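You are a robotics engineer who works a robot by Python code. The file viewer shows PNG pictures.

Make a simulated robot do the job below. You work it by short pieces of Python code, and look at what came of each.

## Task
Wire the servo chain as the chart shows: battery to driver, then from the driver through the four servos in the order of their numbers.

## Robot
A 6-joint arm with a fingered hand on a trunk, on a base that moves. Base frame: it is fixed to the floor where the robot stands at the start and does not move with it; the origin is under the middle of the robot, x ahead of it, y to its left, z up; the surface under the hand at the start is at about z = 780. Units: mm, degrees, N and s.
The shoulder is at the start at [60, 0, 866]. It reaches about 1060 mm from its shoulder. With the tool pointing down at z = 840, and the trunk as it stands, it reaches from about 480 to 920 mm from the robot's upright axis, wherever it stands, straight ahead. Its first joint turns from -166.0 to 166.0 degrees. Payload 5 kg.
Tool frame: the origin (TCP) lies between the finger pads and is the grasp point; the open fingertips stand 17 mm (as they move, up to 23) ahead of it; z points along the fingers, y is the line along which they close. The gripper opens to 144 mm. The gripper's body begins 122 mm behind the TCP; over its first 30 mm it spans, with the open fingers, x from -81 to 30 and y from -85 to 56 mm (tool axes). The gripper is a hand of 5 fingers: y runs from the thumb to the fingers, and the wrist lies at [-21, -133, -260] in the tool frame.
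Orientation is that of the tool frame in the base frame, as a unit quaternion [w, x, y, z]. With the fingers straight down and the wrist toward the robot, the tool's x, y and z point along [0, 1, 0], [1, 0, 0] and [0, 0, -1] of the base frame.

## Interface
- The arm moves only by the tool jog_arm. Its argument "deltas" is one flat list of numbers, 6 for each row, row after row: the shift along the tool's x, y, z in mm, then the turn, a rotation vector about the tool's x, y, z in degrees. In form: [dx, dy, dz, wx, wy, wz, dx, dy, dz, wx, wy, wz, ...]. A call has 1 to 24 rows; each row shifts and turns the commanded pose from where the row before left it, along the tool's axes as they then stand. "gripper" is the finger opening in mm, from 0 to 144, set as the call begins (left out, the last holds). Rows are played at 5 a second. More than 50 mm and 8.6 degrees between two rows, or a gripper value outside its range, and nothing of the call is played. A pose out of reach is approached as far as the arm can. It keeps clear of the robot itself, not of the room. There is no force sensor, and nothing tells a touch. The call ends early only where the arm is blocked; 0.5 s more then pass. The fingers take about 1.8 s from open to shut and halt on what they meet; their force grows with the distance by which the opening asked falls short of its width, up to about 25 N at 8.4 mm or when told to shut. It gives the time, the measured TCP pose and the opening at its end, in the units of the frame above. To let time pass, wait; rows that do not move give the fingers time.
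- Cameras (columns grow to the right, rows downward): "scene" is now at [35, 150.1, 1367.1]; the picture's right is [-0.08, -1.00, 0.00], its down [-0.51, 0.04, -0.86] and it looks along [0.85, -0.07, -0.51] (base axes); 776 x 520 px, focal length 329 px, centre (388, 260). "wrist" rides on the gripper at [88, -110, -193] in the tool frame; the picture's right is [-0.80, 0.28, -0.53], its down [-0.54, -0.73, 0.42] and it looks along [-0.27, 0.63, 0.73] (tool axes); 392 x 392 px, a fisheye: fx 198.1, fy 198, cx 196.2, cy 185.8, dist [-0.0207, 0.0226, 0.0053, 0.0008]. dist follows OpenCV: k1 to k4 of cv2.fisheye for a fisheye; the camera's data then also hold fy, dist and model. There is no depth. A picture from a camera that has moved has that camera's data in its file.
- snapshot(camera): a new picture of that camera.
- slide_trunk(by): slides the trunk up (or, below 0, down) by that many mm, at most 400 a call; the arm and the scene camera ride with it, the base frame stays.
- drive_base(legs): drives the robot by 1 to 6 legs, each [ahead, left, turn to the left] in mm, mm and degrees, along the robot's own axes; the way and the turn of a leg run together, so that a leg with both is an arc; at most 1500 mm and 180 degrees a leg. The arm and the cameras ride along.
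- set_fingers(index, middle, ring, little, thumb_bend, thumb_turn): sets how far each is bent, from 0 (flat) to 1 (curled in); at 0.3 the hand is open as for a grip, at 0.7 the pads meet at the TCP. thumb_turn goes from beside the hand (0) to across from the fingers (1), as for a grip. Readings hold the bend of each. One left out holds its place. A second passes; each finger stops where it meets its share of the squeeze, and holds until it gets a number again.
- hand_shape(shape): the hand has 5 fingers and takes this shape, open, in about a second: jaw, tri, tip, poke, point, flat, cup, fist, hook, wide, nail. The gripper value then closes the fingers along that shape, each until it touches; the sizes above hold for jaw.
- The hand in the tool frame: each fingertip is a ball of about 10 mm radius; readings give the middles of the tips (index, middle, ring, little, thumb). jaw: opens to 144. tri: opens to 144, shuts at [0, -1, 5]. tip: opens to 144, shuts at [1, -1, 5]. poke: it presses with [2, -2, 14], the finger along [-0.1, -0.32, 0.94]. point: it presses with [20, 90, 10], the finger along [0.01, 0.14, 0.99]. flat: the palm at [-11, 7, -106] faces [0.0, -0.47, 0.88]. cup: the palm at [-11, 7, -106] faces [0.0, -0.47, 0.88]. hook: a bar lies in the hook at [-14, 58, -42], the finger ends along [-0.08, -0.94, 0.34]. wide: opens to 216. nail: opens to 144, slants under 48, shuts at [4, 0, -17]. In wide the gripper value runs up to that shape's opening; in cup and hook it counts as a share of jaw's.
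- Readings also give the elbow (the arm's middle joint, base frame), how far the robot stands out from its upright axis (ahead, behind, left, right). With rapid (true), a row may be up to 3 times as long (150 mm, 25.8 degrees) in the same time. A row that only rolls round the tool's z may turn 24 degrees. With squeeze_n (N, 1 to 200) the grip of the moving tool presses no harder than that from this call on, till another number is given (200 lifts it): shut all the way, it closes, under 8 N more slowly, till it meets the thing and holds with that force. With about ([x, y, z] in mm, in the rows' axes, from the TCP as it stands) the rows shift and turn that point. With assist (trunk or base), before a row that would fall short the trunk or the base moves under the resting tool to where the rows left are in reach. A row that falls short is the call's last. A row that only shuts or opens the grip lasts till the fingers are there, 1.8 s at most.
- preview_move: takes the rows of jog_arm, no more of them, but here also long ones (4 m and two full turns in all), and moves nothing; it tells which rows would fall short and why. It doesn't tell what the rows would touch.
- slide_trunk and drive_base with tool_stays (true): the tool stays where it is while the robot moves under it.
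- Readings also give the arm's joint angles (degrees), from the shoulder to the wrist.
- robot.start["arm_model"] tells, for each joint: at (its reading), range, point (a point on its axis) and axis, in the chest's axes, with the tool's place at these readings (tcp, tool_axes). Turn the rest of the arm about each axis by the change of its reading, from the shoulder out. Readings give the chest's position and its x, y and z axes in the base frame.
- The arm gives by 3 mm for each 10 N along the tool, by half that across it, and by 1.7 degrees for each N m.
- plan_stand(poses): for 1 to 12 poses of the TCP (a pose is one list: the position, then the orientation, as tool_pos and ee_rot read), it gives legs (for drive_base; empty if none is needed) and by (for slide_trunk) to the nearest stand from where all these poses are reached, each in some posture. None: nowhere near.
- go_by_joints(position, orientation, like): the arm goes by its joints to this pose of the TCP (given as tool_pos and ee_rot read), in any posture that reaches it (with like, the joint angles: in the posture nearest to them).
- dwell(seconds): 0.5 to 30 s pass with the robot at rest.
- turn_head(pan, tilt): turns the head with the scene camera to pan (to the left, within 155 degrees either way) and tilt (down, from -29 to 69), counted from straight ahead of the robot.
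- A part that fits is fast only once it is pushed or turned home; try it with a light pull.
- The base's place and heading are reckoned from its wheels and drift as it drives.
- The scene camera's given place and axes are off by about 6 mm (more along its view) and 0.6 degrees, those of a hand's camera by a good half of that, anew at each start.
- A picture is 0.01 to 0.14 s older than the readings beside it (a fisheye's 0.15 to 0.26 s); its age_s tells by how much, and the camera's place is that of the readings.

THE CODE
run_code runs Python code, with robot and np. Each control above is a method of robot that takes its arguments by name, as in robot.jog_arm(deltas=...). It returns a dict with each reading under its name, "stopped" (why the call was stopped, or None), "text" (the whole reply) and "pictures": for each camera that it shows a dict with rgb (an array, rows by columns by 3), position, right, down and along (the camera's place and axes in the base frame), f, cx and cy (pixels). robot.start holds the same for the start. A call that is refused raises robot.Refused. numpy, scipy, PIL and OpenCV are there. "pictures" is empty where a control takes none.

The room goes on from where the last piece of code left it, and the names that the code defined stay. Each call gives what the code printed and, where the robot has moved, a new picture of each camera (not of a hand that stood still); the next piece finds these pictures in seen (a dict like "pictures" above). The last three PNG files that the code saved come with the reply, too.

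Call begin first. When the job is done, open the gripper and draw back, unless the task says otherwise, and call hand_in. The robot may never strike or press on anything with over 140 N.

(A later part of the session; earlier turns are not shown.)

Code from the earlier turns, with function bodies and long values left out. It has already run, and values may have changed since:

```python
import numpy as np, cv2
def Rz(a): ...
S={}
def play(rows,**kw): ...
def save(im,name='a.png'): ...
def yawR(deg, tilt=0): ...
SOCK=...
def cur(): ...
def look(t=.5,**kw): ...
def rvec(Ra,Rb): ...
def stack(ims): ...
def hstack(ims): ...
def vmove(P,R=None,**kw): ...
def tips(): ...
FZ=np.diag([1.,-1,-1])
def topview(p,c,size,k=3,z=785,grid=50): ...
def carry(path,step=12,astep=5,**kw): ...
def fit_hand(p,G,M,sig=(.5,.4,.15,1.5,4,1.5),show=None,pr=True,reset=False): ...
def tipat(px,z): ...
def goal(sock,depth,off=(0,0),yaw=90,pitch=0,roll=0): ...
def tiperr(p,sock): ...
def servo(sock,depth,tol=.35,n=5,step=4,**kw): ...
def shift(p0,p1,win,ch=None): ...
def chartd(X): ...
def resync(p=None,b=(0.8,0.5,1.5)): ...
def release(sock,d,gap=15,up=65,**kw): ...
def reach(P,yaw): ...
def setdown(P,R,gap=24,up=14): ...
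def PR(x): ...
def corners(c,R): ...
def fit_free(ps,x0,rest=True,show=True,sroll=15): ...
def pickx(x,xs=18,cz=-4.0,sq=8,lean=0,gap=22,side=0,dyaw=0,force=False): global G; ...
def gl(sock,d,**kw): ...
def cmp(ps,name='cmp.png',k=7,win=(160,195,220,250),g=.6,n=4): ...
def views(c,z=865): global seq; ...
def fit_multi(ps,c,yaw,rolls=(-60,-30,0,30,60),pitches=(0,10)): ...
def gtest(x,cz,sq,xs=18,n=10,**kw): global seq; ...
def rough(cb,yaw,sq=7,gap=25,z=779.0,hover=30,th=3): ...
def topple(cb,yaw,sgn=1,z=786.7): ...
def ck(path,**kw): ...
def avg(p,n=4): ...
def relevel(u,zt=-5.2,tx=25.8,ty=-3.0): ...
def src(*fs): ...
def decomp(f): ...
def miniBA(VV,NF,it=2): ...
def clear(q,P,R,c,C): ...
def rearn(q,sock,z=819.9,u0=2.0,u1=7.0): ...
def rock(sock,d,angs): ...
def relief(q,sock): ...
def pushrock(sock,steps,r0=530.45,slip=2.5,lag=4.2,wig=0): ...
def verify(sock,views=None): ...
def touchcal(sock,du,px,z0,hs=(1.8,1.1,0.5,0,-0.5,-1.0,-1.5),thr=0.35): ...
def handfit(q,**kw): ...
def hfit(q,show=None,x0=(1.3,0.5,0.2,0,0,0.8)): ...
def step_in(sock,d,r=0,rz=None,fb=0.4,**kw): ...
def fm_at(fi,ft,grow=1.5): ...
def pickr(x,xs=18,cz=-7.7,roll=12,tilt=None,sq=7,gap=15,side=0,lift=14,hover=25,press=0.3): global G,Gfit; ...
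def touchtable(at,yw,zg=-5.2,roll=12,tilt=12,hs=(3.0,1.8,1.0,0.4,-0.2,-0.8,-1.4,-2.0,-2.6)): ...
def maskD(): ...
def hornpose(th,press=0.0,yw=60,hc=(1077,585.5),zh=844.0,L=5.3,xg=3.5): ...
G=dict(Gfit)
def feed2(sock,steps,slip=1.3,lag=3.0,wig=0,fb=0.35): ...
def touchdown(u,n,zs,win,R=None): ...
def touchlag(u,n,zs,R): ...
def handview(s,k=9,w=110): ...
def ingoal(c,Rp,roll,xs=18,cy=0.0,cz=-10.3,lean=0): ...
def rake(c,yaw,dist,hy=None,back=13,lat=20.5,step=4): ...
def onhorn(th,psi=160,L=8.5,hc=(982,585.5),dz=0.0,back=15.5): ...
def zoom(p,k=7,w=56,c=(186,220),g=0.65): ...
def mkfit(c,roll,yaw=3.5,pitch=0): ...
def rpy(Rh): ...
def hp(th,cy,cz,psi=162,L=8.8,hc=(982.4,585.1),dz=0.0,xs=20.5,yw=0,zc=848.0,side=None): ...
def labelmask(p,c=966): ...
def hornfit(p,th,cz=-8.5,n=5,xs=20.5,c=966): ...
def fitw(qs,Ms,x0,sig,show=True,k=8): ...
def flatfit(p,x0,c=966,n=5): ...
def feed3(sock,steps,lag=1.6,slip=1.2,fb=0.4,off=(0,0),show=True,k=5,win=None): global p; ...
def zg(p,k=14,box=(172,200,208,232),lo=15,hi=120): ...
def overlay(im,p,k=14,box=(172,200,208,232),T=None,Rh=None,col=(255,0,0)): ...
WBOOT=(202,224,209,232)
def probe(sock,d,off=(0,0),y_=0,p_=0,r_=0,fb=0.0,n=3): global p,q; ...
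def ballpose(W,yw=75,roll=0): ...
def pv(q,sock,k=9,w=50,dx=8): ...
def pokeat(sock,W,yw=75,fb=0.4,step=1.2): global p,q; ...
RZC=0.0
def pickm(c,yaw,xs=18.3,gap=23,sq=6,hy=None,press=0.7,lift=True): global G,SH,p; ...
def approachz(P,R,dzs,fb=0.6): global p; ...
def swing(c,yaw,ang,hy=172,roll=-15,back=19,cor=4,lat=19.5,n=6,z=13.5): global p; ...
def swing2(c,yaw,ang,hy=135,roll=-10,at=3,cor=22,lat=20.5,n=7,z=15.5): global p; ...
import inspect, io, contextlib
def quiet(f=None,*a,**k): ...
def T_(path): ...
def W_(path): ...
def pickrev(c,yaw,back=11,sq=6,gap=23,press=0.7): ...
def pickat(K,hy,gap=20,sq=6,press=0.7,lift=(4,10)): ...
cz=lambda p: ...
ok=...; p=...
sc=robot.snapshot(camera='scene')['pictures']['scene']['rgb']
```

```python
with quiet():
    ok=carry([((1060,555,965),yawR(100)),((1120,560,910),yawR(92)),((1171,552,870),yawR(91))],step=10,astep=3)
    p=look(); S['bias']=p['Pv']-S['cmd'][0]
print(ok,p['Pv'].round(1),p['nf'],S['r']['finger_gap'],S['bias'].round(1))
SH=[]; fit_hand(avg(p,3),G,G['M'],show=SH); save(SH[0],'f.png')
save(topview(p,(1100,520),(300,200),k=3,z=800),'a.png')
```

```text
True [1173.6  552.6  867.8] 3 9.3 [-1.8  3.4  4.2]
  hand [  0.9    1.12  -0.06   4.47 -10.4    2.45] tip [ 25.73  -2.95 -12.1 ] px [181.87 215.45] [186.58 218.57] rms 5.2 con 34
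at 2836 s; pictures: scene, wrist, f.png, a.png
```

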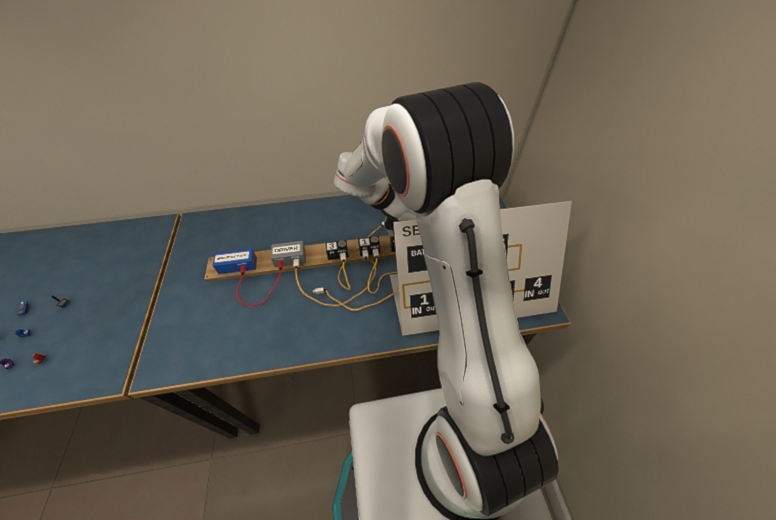

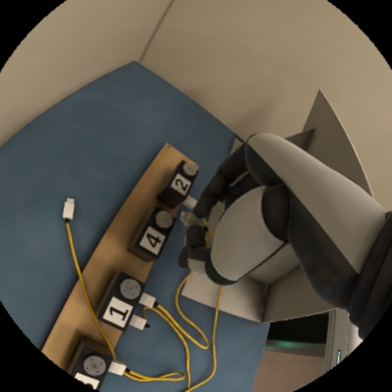

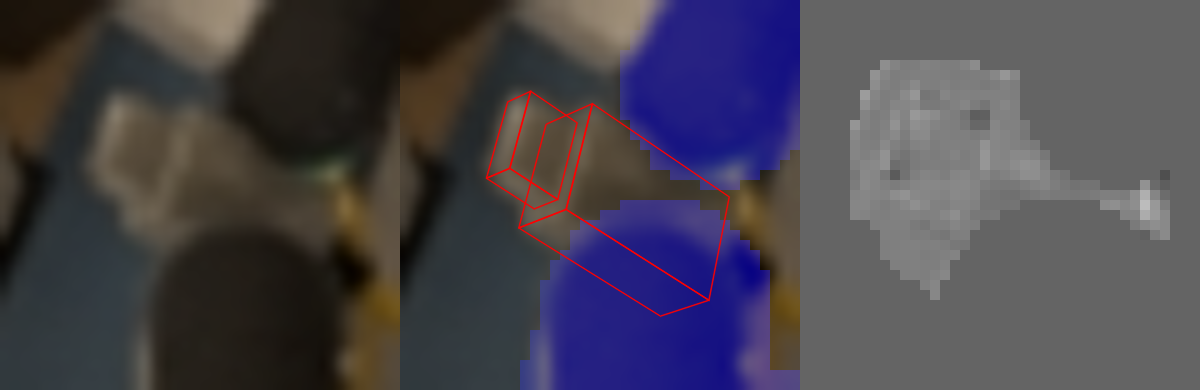

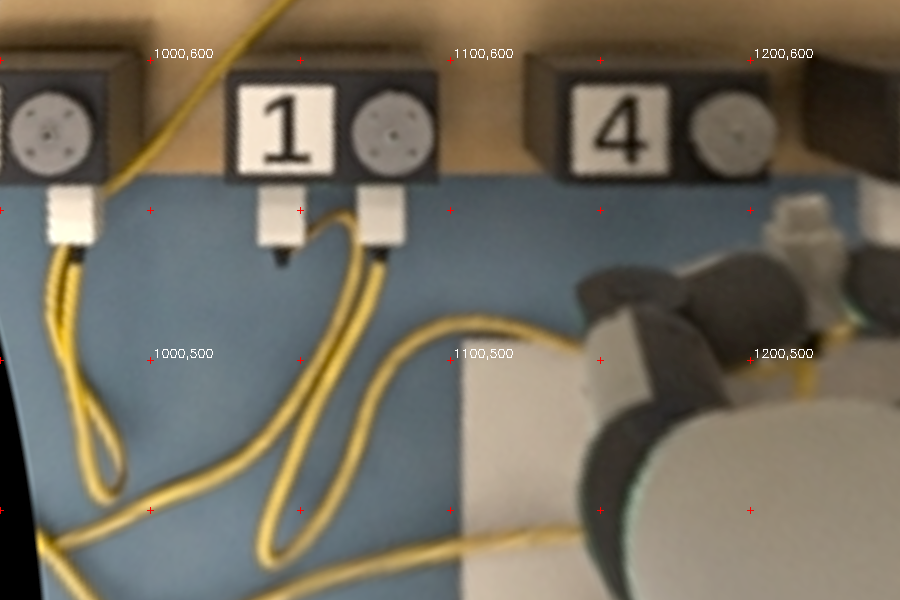

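```python
G['px']=np.array([181.6,215.4]); G['T']=tipat(G['px'],-8.0); G['R']=FZ@Rz(1); print(G['T'].round(2),SOCK['4O'])
G['x']=np.zeros(6)
P,R=goal('4O',-4)
print(W_([(P+[0,0,50]-S['bias'],R),(P-S['bias'],R)]))
seq=[]
for dz in (45,30,18,8):
    with quiet(): vmove(P+[0,0,dz],R,step=4,astep=2); p=look()
    e=p['Pv']-P-[0,0,dz]; print(dz,e.round(2),rvec(p['Rv'],R).round(2),p['nf'],S['r']['finger_gap'])
    S['bias']=S['bias']+0.8*np.clip(e,-2,2)
with quiet(): p=servo('4O',-3.5,tol=.3)
print(tiperr(p,'4O').round(2),rvec(p['Rv'],R).round(2))
q=avg(p,4); SH=[]; fit_hand(q,G,G['M'],show=SH,reset=True); save(SH[0],'f.png')
save(cv2.resize((255*(q['rgb'][170:270,140:240]/255.)**0.6).astype(np.uint8),None,fx=7,fy=7,interpolation=cv2.INTER_CUBIC),'a.png')
```

```text
[24.65 -0.66 -8.  ] [1171.   568.   816.1]
(False, 0.0, {'board': (20, 'knuckles'), 'chart': (-4, 'knuckles')})
45 [-0.3   0.49  0.11] [0.42 0.11 0.79] 3 9.0
30 [-0.48 -0.33  0.2 ] [0.35 0.2  0.76] 3 9.0
18 [ 1.06  0.33 -0.08] [0.29 0.15 0.78] 3 9.4
8 [-0.6   1.15  0.16] [0.31 0.15 0.79] 3 9.4
[-0.2  -3.81 -0.01] [0.32 0.11 0.8 ]
  hand [ 1.26  0.    0.07  0.66  5.36 -0.48] tip [25.3  -0.56 -6.72] px [180.61 215.38] [185.98 218.26] rms 6.5 con 27
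at 2845 s; pictures: scene, wrist, f.png, a.png
```

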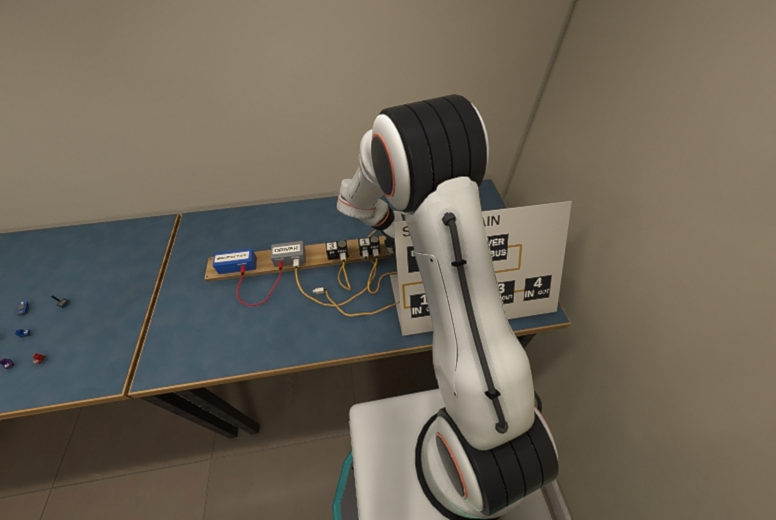

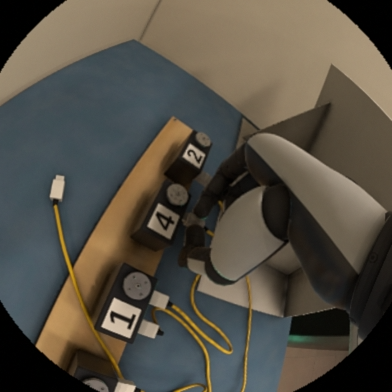

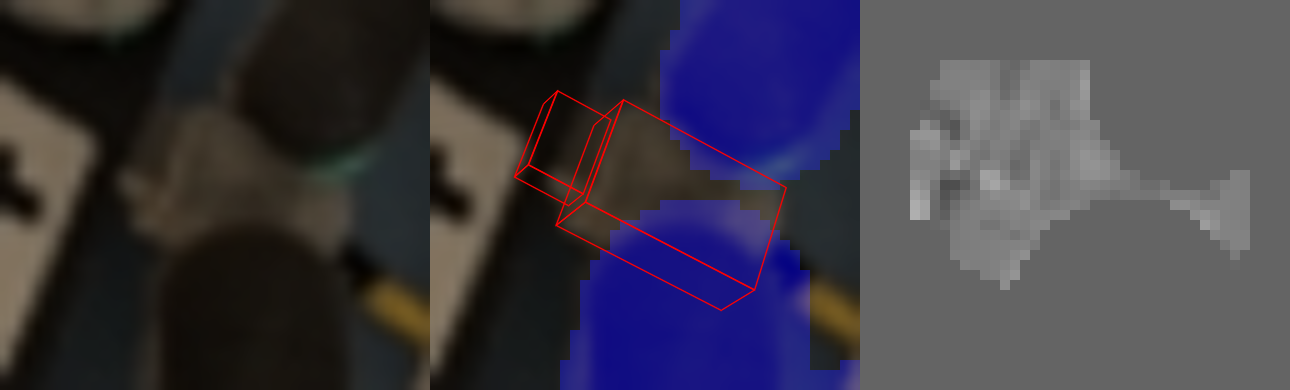

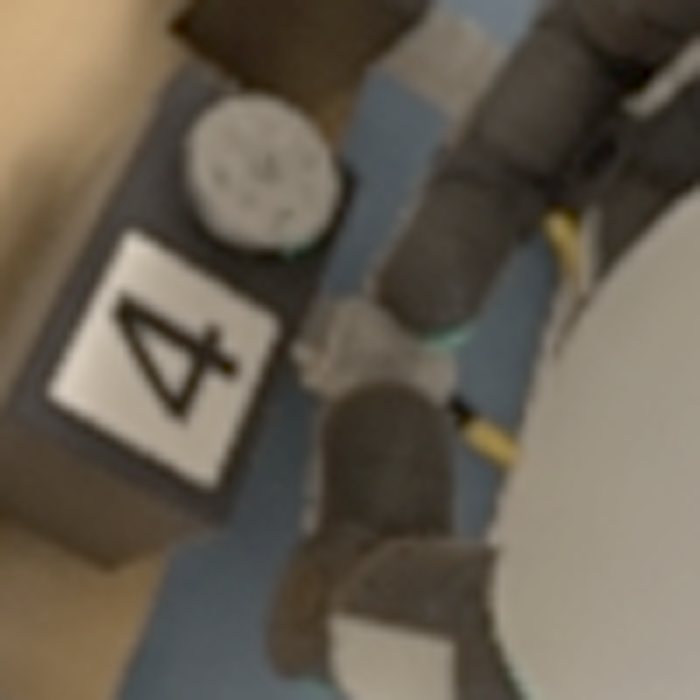

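```python
ref=q; print(RZC)
def pq(*a,**k):
    f_=io.StringIO()
    with contextlib.redirect_stdout(f_): e=probe(*a,**k)
    print('\n'.join(l for l in f_.getvalue().strip().split('\n') if not l.startswith('!!')))
    return e
for d in (-1.5,-0.5,0.5,1.5):
    e=pq('4O',d,fb=0.5 if d<0 else 0)
```

```text
0.0
(-1.5, (0, 0), 0, 0, 0) tip [ 0.72 -2.27  0.38] rot [0.3 0.  0.8] th [-0.12 -0.  ] ix [ 0.03 -0.02] boot [0.   0.04] gap 9.3
(-0.5, (0, 0), 0, 0, 0) tip [ 0.12 -1.38 -0.46] rot [0.3 0.2 0.8] th [-0.24 -0.12] ix [-0.06 -0.05] boot [-0.    0.07] gap 9.3
(0.5, (0, 0), 0, 0, 0) tip [ 0.24 -0.26  0.22] rot [0.3 0.2 0.8] th [-0.08  0.21] ix [-0.47 -0.16] boot [0.71 0.03] gap 9.5
(1.5, (0, 0), 0, 0, 0) tip [-0.14  0.43  0.29] rot [0.4 0.1 0.8] th [-0.09  0.26] ix [-0.27 -0.2 ] boot [0.78 0.16] gap 9.5
at 2850 s; pictures: scene, wrist
```

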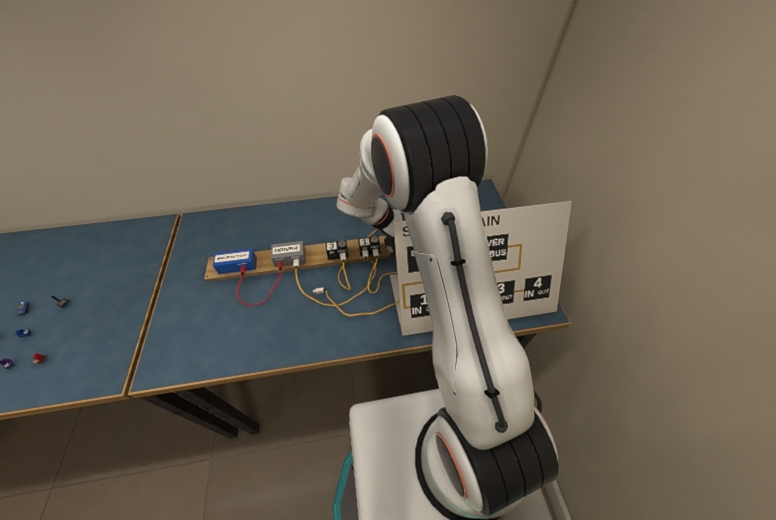

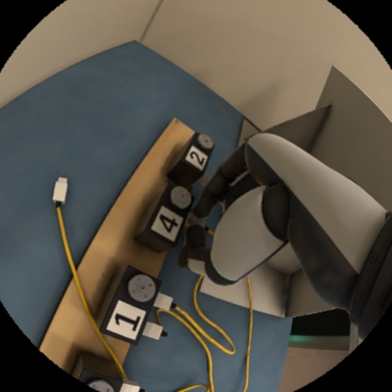

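```python
print('ref',relief(ref,'4O').round(2),tiperr(ref,'4O').round(2))
q=avg(seq[-1],4); print(relief(q,'4O').round(2))
for d in (2.5,3.5):
    e=pq('4O',d); q=avg(seq[-1],4); print('  relief',relief(q,'4O').round(2))
gam=lambda q,k=7: cv2.resize((255*(q['rgb'][190:250,160:230]/255.)**0.5).astype(np.uint8),None,fx=k,fy=k,interpolation=cv2.INTER_CUBIC)
save(hstack([gam(ref),gam(q)]),'a.png')
```

```text
ref 527.31 [-0.2  -3.81 -0.01]
530.44
(2.5, (0, 0), 0, 0, 0) tip [0.5  1.59 0.35] rot [0.4 0.1 0.8] th [0.09 0.6 ] ix [-0.23 -0.03] boot [1.18 0.01] gap 9.6
  relief 530.69
(3.5, (0, 0), 0, 0, 0) tip [0.38 2.23 0.48] rot [0.3 0.2 0.7] th [0.47 0.53] ix [0.18 0.17] boot [1.56 0.04] gap 9.8
  relief 530.81
at 2851 s; pictures: scene, wrist, a.png
```

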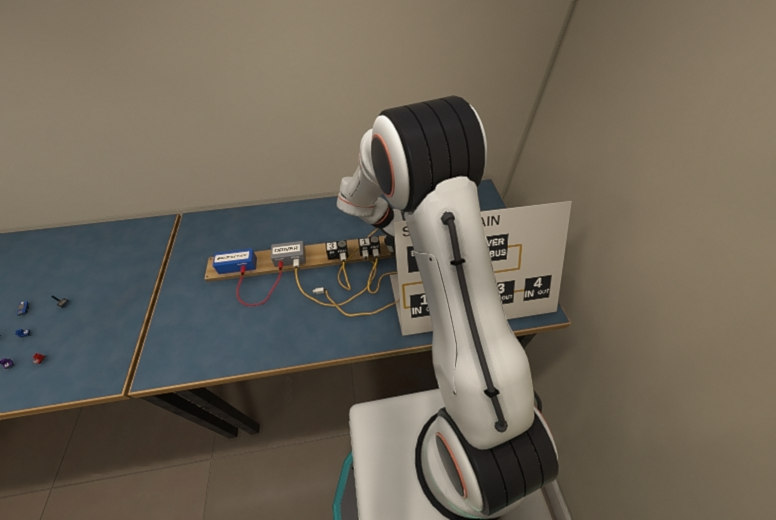

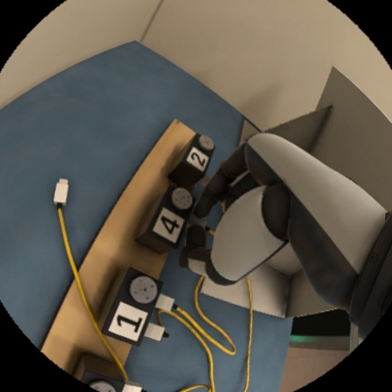

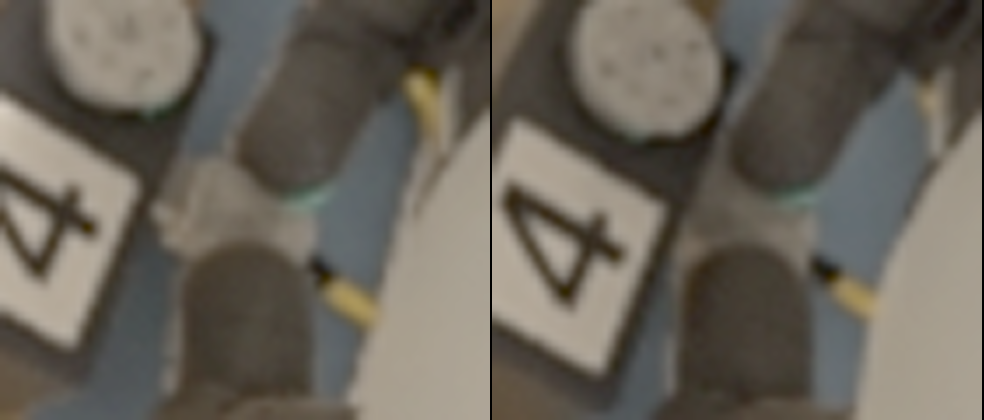

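```python
def search(sock,offs,r0,d=2.2,ok=0.8,back=-2.0,**kw):
    for off in offs:
        with quiet():
            probe(sock,back,off=S.get('off',(0,0)),n=1,**kw)
            S['off']=off
            probe(sock,back,off=off,fb=0.7,n=1,**kw); e0=probe(sock,back+0.6,off=off,fb=0.4,n=1,**kw)
            q=avg(seq[-1],3); rr=relief(q,sock)-e0[1]
            e1=probe(sock,0.6,off=off,n=1,**kw); e=probe(sock,d,off=off,n=1,**kw)
        q=avg(seq[-1],4); dep=relief(q,sock)-r0
        print(off,'pre',e0.round(2),'r0 %.2f'%rr,'mid',e1.round(2),'tip',e.round(2),'real %.2f'%dep,'boot',shift(ref,q,WBOOT).round(2),S['r']['finger_gap'])
        if dep>ok: return off
    return None
S['off']=(0,0)
off=search('4O',[(0.2,-0.9),(-0.7,0),(-0.4,0.9),(0.9,0)],531.12)
```

```text
(0.2, -0.9) pre [ 0.67 -1.9  -0.43] r0 531.34 mid [ 0.82  0.65 -1.03] tip [ 0.36  1.12 -1.03] real 1.44 boot [0.28 0.31] 9.7
at 2858 s; pictures: scene, wrist
```

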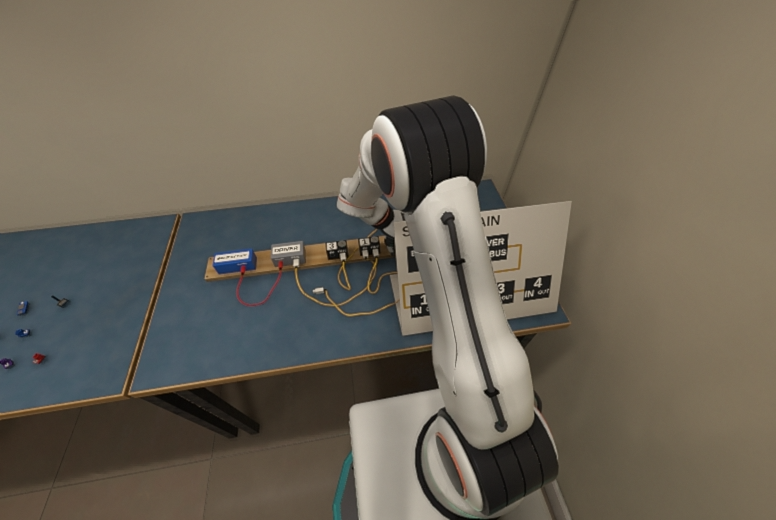

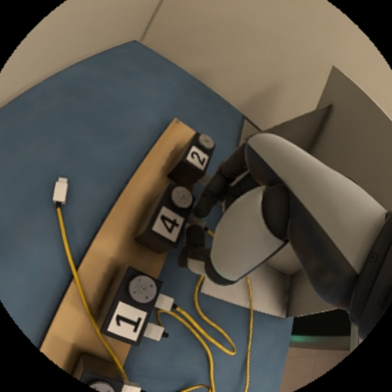

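```python
for d in (3.0,3.8):
    e=pq('4O',d,off=off); q=avg(seq[-1],4); print('  real',(relief(q,'4O')-530.8).round(2))
save(hstack([gam(ref),gam(q)]),'a.png')
```

```text
(3.0, (0.2, -0.9), 0, 0, 0) tip [ 1.02  1.71 -0.75] rot [0.4 0.1 0.8] th [-0.25  0.78] ix [0.24 0.1 ] boot [0.86 0.5 ] gap 9.7
  real 1.39
(3.8, (0.2, -0.9), 0, 0, 0) tip [ 0.88  2.06 -0.55] rot [0.4 0.1 0.7] th [0.19 1.05] ix [ 0.28 -0.03] boot [1.1  0.44] gap 9.7
  real 1.51
at 2860 s; pictures: scene, wrist, a.png
```

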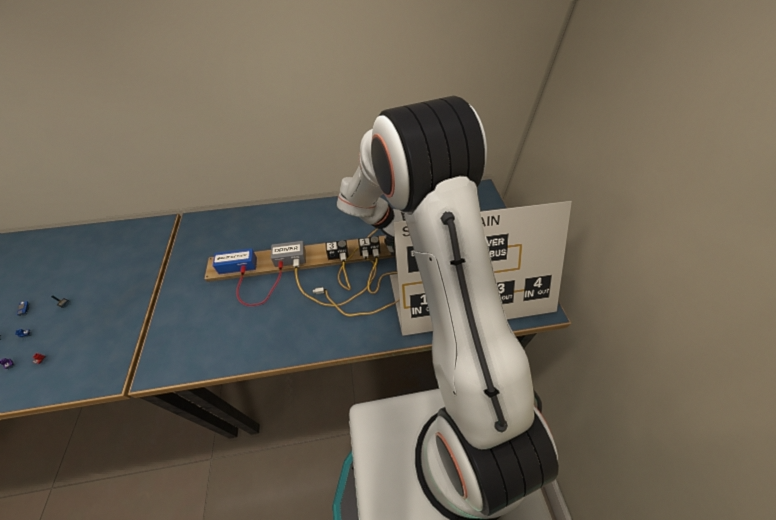

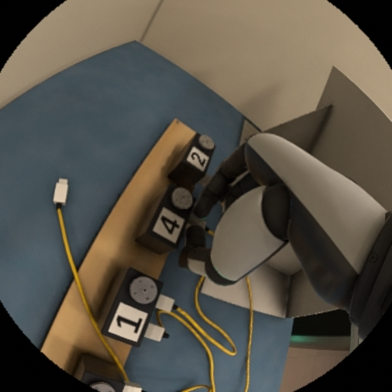

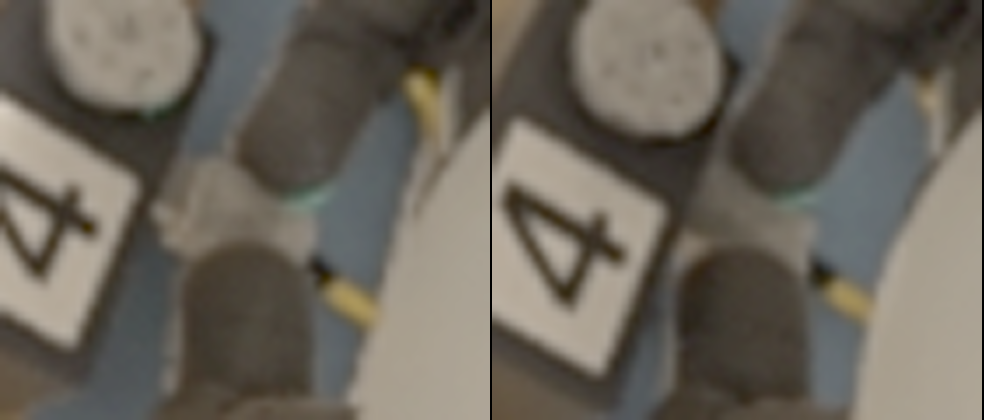

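```python
play([[0]*6],gripper=0,squeeze_n=11)
for d,r_ in ((3.8,1.5),(3.8,-1.5),(4.4,0)):
    e=pq('4O',d,off=(0,-0.9),r_=r_,fb=0.4); q=avg(seq[-1],4); dep=relief(q,'4O')-530.8; print('  real',dep.round(2))
    if dep>2.4: break
save(hstack([gam(ref),gam(q)]),'a.png')
```

```text
(3.8, (0, -0.9), 0, 0, 1.5) tip [ 0.31  2.37 -0.42] rot [0.1 0.1 0.7] th [0.33 0.21] ix [0.62 0.58] boot [1.05 0.67] gap 9.1
  real 1.76
(3.8, (0, -0.9), 0, 0, -1.5) tip [ 0.27  2.19 -1.03] rot [0.3 0.1 0.5] th [ 0.35 -0.06] ix [0.44 0.5 ] boot [0.82 0.61] gap 9.1
  real 2.26
(4.4, (0, -0.9), 0, 0, 0) tip [ 0.03  2.45 -0.99] rot [ 0.5 -0.1  0.4] th [ 0.34 -0.12] ix [0.51 0.52] boot [0.91 0.68] gap 9.1
  real 2.14
at 2864 s; pictures: scene, wrist, a.png
```

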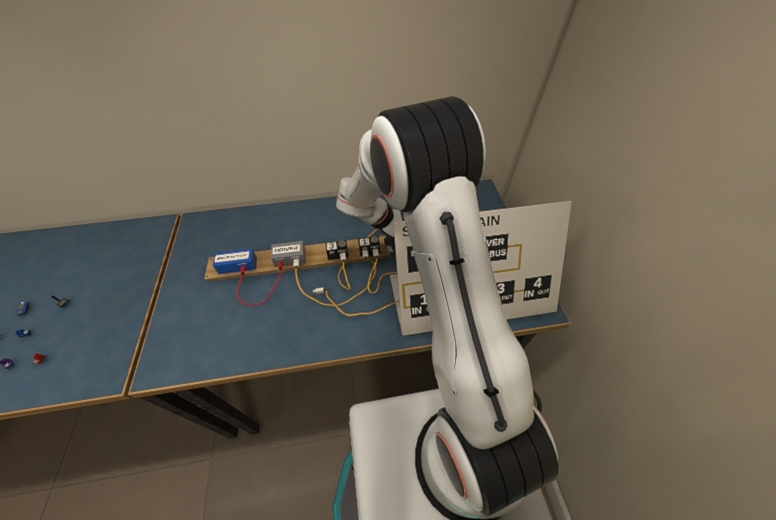

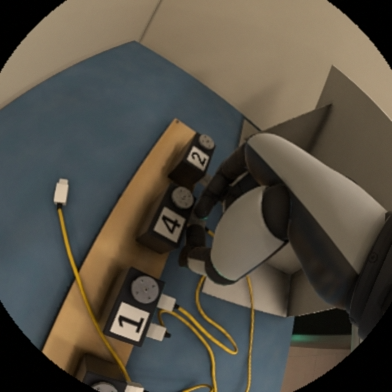

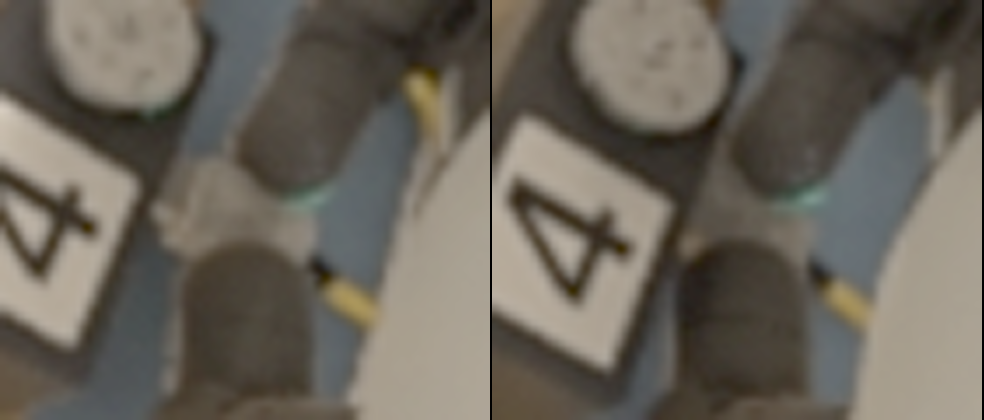

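```python
for d,r_ in ((4.9,1.0),(4.9,-1.5),(5.2,0)):
    e=pq('4O',d,off=(0,-0.9),r_=r_,fb=0.3); q=avg(seq[-1],4); dep=relief(q,'4O')-530.8; print('  real',dep.round(2))
    if dep>2.6: break
e=pq('4O',3.8,off=(0,-0.9),r_=-0.5); q=avg(seq[-1],4); dep=relief(q,'4O')-530.8; print('  real',dep.round(2))
save(hstack([gam(ref),gam(q)]),'a.png')
```

```text
(4.9, (0, -0.9), 0, 0, 1.0) tip [-0.23  3.2  -0.98] rot [0.3 0.1 0.6] th [ 0.47 -0.05] ix [-5.34 -2.27] boot [0.96 0.76] gap 9.1
  real 2.51
(4.9, (0, -0.9), 0, 0, -1.5) tip [-0.26  3.4  -1.44] rot [0.4 0.4 0.3] th [ 0.77 -0.11] ix [-6.97 -2.56] boot [0.89 0.87] gap 9.1
  real 3.14
(3.8, (0, -0.9), 0, 0, -0.5) tip [-0.37  3.05 -1.19] rot [ 0.5 -0.   0.6] th [ 0.33 -0.02] ix [0.07 0.44] boot [0.74 0.82] gap 9.1
  real 3.51
at 2867 s; pictures: scene, wrist, a.png
```

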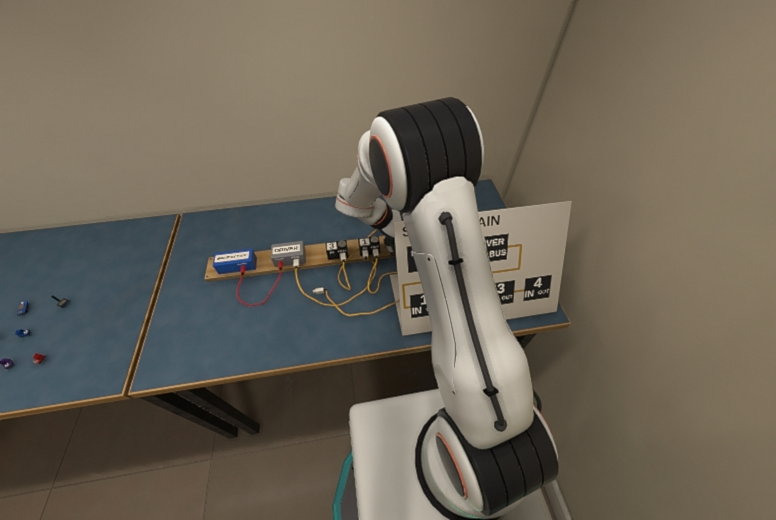

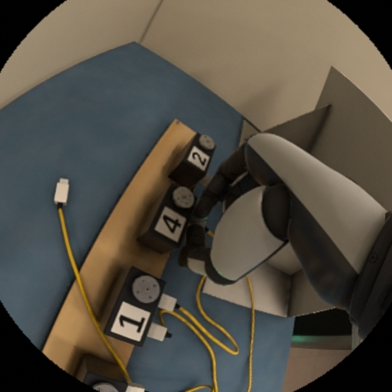

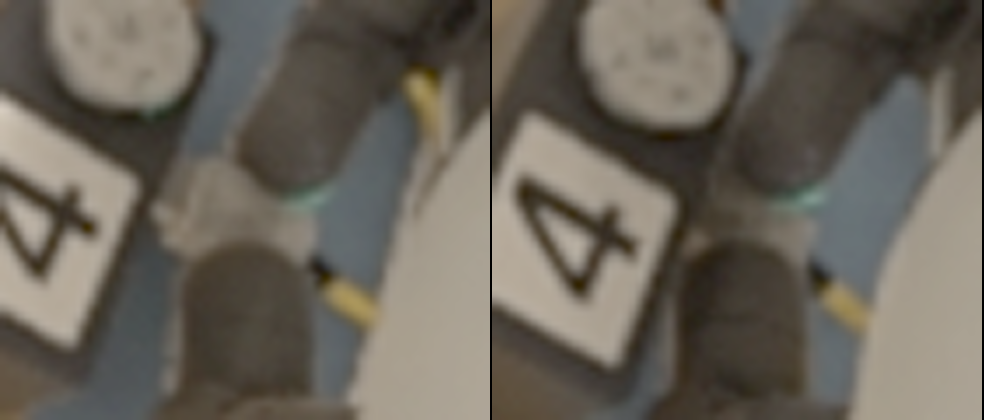

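```python
play([[0]*6],gripper=0,squeeze_n=5)
play([[0]*6],gripper=18,squeeze_n=5)
p=look(); q2=avg(p,5); print(tips(),tiperr(p,'4O').round(2),rvec(p['Rv'],goal('4O',0)[1]).round(2),'real',(relief(q2,'4O')-530.8).round(2))
save(hstack([gam(q),gam(q2)]),'a.png')
```

```text
([4.3, 18.8, -15.2], [3.8, -20.7, -17.1], 18.6) [-0.79  3.84 -1.12] [ 0.47 -0.48  0.6 ] real 3.64
at 2869 s; pictures: scene, wrist, a.png
```

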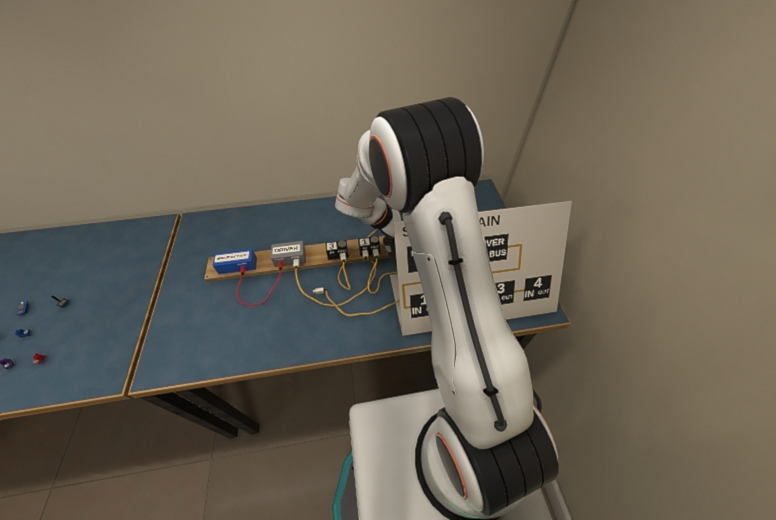

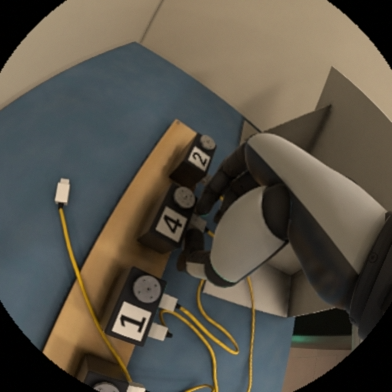

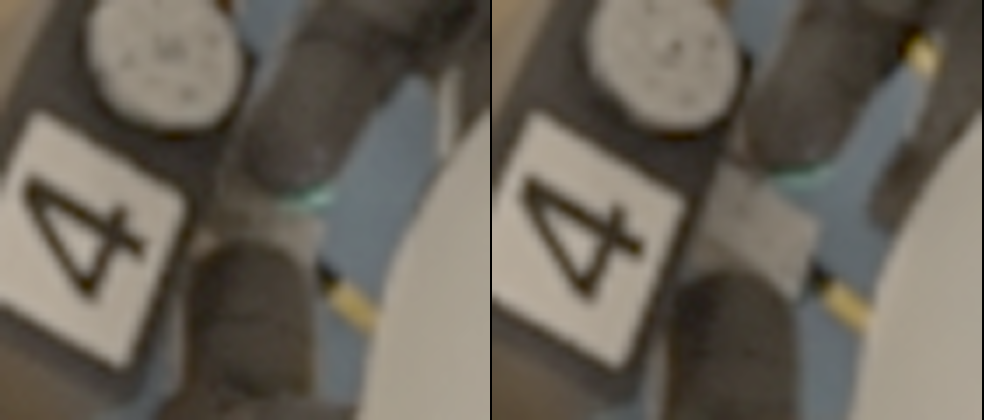

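```python
e=pq('4O',3.4,off=(0.3,-0.9),r_=0)
play([[0]*6],gripper=0,squeeze_n=4); play([[0]*6],gripper=0,squeeze_n=10)
print(tips())
for d,r_ in ((2.2,1),(1.0,-1),(0,0),(-1.5,0),(-4,0)):
    e=pq('4O',d,off=(0.3,-0.9),r_=r_); q=avg(seq[-1],4); dep=relief(q,'4O')-530.8; print('  real',dep.round(2))
play([[0]*6],gripper=0,squeeze_n=7)
p=look(); q2=avg(p,4)
save(hstack([gam(ref),gam(q2)]),'a.png')
```

```text
(3.4, (0.3, -0.9), 0, 0, 0) tip [-0.69  3.62 -0.94] rot [0.7 0.  0.6] th [-1.05  3.69] ix [-3.49 -4.6 ] boot [0.33 1.36] gap 18.6
([4.3, 14.2, -16.1], [3.2, -15.7, -18.2], 8.4)
(2.2, (0.3, -0.9), 0, 0, 1) tip [-1.1   2.94 -1.06] rot [0.2 0.2 0.6] th [ 0.23 -0.27] ix [0.92 0.59] boot [0.85 0.93] gap 8.4
  real 3.01
(1.0, (0.3, -0.9), 0, 0, -1) tip [-1.01  2.07 -1.77] rot [0.3 0.3 0.6] th [ 0.11 -0.27] ix [0.75 0.43] boot [0.19 1.03] gap 8.4
  real 2.26
(0, (0.3, -0.9), 0, 0, 0) tip [-0.93  0.2  -0.74] rot [ 0.2 -0.   0.5] th [-0.21 -0.44] ix [-0.23  0.06] boot [0.85 0.85] gap 8.4
  real -0.61
(-1.5, (0.3, -0.9), 0, 0, 0) tip [-0.83 -0.96 -0.59] rot [ 0.3 -0.1  0.6] th [-0.21 -0.4 ] ix [-0.48  0.27] boot [0.91 0.94] gap 8.4
  real -1.99
(-4, (0.3, -0.9), 0, 0, 0) tip [-1.33 -3.87 -0.8 ] rot [0.3 0.  0.6] th [ 0.12 -0.46] ix [-0.03  0.2 ] boot [0.89 0.92] gap 8.4
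  real -4.49
at 2880 s; pictures: scene, wrist, a.png
```

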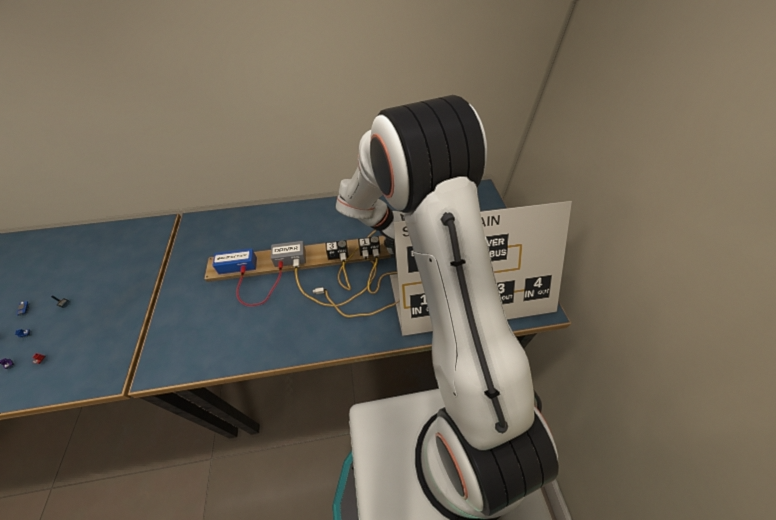

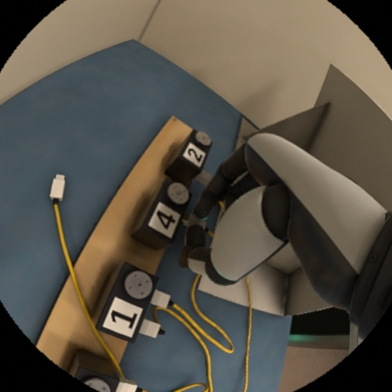

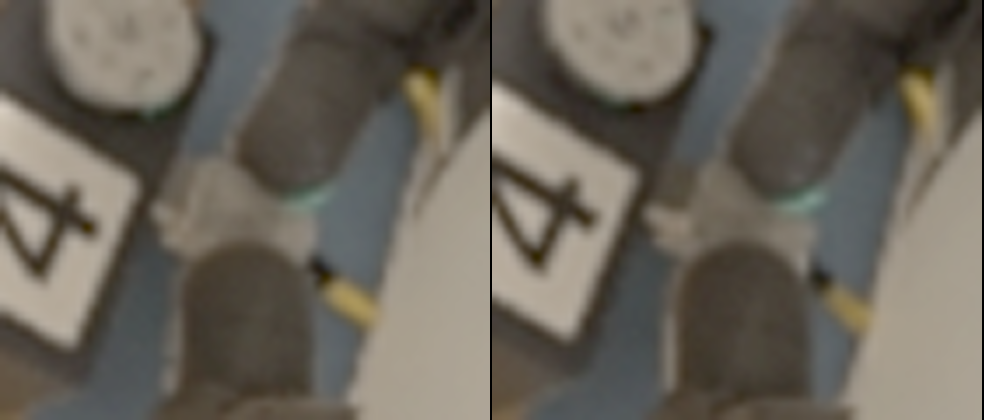

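```python
off=(-0.5,-0.9)
with quiet(): p=servo('4I',-3.5,tol=.35,off=off)
print(tiperr(p,'4I').round(2),rvec(p['Rv'],goal('4I',0)[1]).round(2),p['nf'])
ref=avg(p,4); r0=relief(ref,'4I')-tiperr(ref,'4I')[1]; print('r0',r0.round(2))
S['off']=off
off=search('4I',[(-0.5,-0.9),(0.3,-0.9),(-0.5,0),(-0.2,-1.7),(0.4,-0.1)],r0+0.3,ok=0.6)
```

```text
[-0.38 -3.7  -1.35] [0.22 0.   0.56] 3
r0 530.76
(-0.5, -0.9) pre [-0.9  -1.74 -0.53] r0 530.56 mid [-0.9   0.21 -1.43] tip [-0.4   1.53 -1.28] real 1.38 boot [ 0.34 -0.07] 8.3
at 2891 s; pictures: scene, wrist
```

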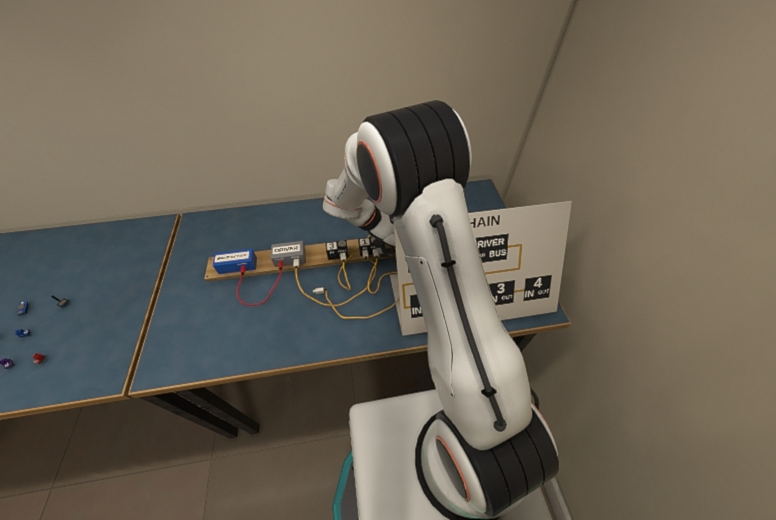

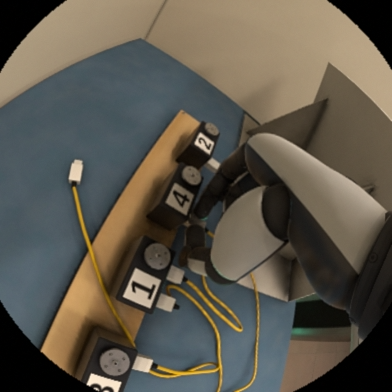

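```python
def rockto(sock,off,steps,want,r0=530.8,fb=0.3):
    for d,r_ in steps:
        e=pq(sock,d,off=off,r_=r_,fb=fb); q=avg(seq[-1],4); dep=relief(q,sock)-r0; print('  real',dep.round(2))
        if dep>want: break
    return dep,q
play([[0]*6],gripper=0,squeeze_n=11)
dep,q=rockto('4I',off,((3.2,1.5),(3.6,-1.5),(4.2,1),(4.5,-1.5),(5,0.5),(5.2,-1.5)),2.5)
e=pq('4I',3.3,off=off,r_=-0.5); q=avg(seq[-1],4); print('real',(relief(q,'4I')-530.8).round(2))
```

```text
(3.2, (-0.5, -0.9), 0, 0, 1.5) tip [-0.14  2.6  -1.14] rot [ 0.6 -0.   0.5] th [-0.01 -0.39] ix [0.23 0.54] boot [ 0.63 -0.33] gap 8.1
  real 2.64
(3.3, (-0.5, -0.9), 0, 0, -0.5) tip [-0.58  2.34 -1.53] rot [0.3 0.2 0.5] th [-0.1  -0.58] ix [ 0.63 -0.04] boot [ 0.36 -0.12] gap 8.1
real 2.64
at 2894 s; pictures: scene, wrist
```

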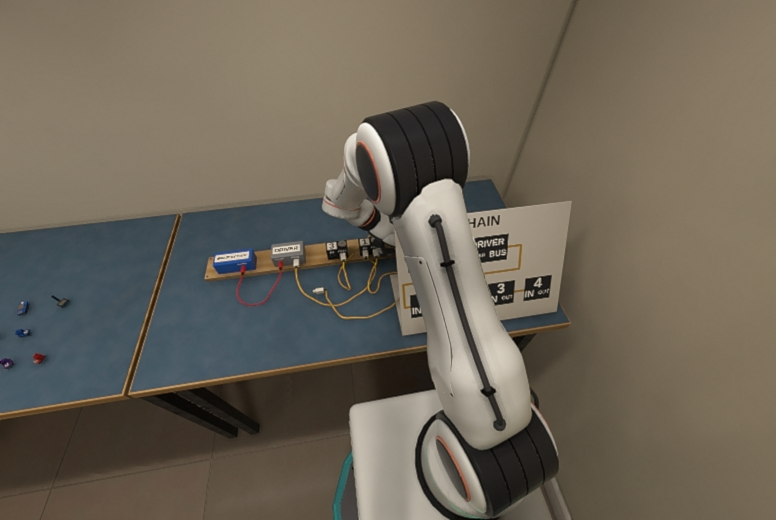

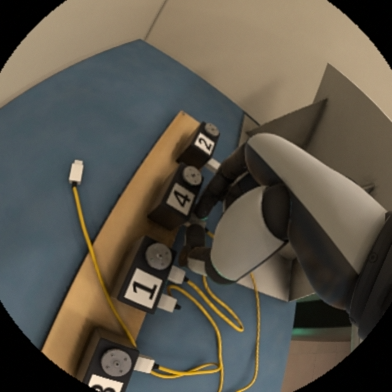

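```python
dep,q=rockto('4I',off,((4.0,1.0),(4.3,-1.5),(4.8,1)),3.0)
e=pq('4I',3.6,off=off,r_=0)
play([[0]*6],gripper=0,squeeze_n=5); play([[0]*6],gripper=18,squeeze_n=5)
p=look(); q2=avg(p,5); dep=relief(q2,'4I')-530.8
print(tips(),tiperr(p,'4I').round(2),rvec(p['Rv'],goal('4I',0)[1]).round(2),'real',dep.round(2))
save(hstack([gam(q),gam(q2)]),'a.png')
cS=np.array([1141.03,568+3.2-7,815.6])
for xs in (18,20.5):
    P,R=ingoal(cS,Rz(90),24,xs=xs,cy=0,cz=-10.3); print(P.round(1),W_([(P-S['bias'],R)]))
    print('prop gap',[ (round(float(chartd(np.array([P+R@np.array(v)]))[0]),1)) for v in ([-82,0,-122],[-82,56,-122],[-82,30,-95],[-72,40,-65],[-82,-85,-150])])
P,R=ingoal(cS,Rz(90),0,xs=14.5,cy=0,cz=-8);print('earlier',[ (round(float(chartd(np.array([P+R@np.array(v)]))[0]),1)) for v in ([-82,0,-122],[-82,56,-122],[-82,30,-95],[-72,40,-65],[-82,-85,-150])])
```

```text
(4.0, (-0.5, -0.9), 0, 0, 1.0) tip [-0.17  2.89 -1.52] rot [0.5 0.  0.5] th [ 0.09 -0.28] ix [0.45 0.52] boot [ 0.55 -0.13] gap 8.1
  real 2.39
(4.3, (-0.5, -0.9), 0, 0, -1.5) tip [-0.49  2.89 -1.4 ] rot [ 0.  -0.1  0.8] th [-0.09 -0.49] ix [ 0.33 -0.18] boot [ 0.53 -0.02] gap 8.1
  real 2.26
(4.8, (-0.5, -0.9), 0, 0, 1) tip [-0.61  2.88 -1.44] rot [0.1 0.2 0.7] th [-0.19 -0.48] ix [0.13 0.38] boot [ 0.48 -0.11] gap 8.0
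  real 2.89
(3.6, (-0.5, -0.9), 0, 0, 0) tip [-0.88  2.74 -1.18] rot [0.3 0.3 0.6] th [-0.3  -0.45] ix [0.01 0.69] boot [ 0.32 -0.08] gap 8.0
([4.3, 20.0, -16.0], [3.3, -20.6, -16.8], 18.2) [-1.02  2.82 -1.29] [0.28 0.26 0.66] real 3.39
[1136.8  546.2  806.2] (False, 0.0, {'board': (6, 'knuckles'), 'chart': (-1, 'knuckles')})
prop gap [12.4, 33.5, 4.9, 8.3, 38.6]
[1136.8  543.7  806.2] (False, 0.0, {'board': (8, 'knuckles'), 'chart': (-4, 'knuckles')})
prop gap [9.9, 33.0, 2.5, 5.9, 37.1]
earlier [20.3, 18.2, 12.7, 16.5, 72.7]
at 2901 s; pictures: scene, wrist, a.png
```

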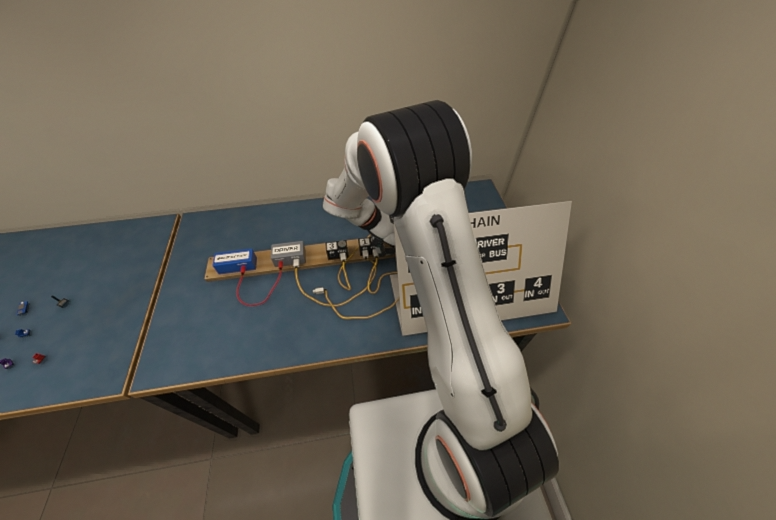

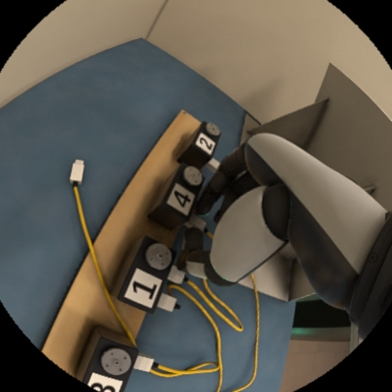

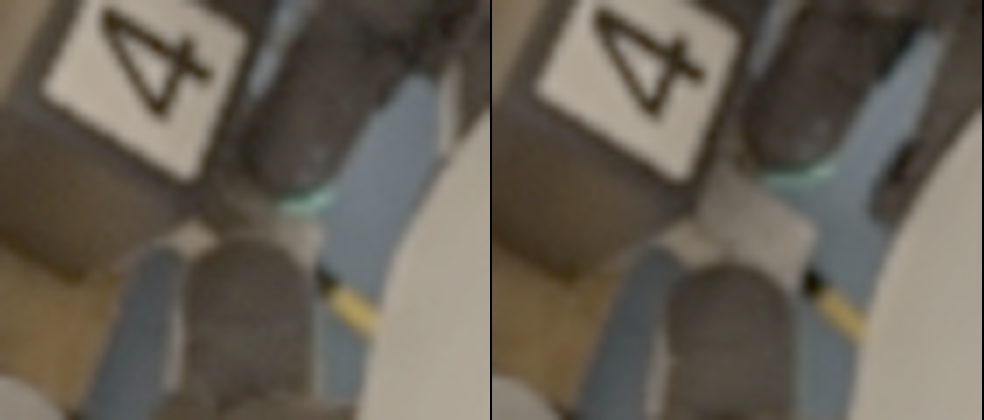

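```python
cS=np.array([1141.03,568+3.1-7,815.5])
ims=[]
for th,cz_,xs in ((5,-9.0,18.3),(10,-9.4,18.8),(15,-9.8,19.3),(20,-10.1,19.5),(24,-10.3,19.5)):
    P,R=ingoal(cS,Rz(90),th,xs=xs,cy=0,cz=cz_)
    with quiet(): vmove(P,R,step=1.5,astep=1.7); p=look()
    e=p['Pv']-P; q=avg(p,3)
    print(th,e.round(2),rvec(p['Rv'],R).round(2),p['nf'],tips(),'real',(relief(q,'4I')-530.8).round(2),'lag',(cur()[0]-S['cmd'][0]).round(1))
    ims.append(gam(q,5))
    if np.abs(e).max()>2.2: break
    S['bias']=S['bias']+0.6*np.clip(e,-1,1)
save(stack([hstack(ims[:3]),hstack(ims[3:])]) if len(ims)>3 else hstack(ims),'a.png')
```

```text
5 [-0.37 -0.41  0.4 ] [0.06 0.06 0.88] 4 ([4.3, 20.0, -16.0], [3.3, -20.6, -16.8], 18.2) real 3.39 lag [-3.   3.3  4.3]
10 [0.49 0.29 0.25] [0.51 0.01 0.79] 4 ([4.3, 20.0, -16.0], [3.3, -20.6, -16.8], 18.2) real 3.01 lag [-2.6  3.7  4.4]
15 [ 0.07 -0.02  0.41] [0.4  0.15 0.7 ] 4 ([4.3, 20.0, -16.0], [3.3, -20.6, -16.8], 18.2) real 2.76 lag [-3.   3.7  5.3]
20 [ 0.35 -1.09 -0.67] [0.5  0.12 0.66] 4 ([4.3, 20.0, -16.0], [3.3, -20.6, -16.8], 18.2) real 2.51 lag [-2.2  2.6  4.4]
24 [ 0.31 -0.01 -0.66] [0.47 0.15 0.66] 4 ([4.3, 20.0, -16.0], [3.3, -20.6, -16.8], 18.2) real 1.89 lag [-1.9  3.4  4.4]
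at 2908 s; pictures: scene, wrist, a.png
```

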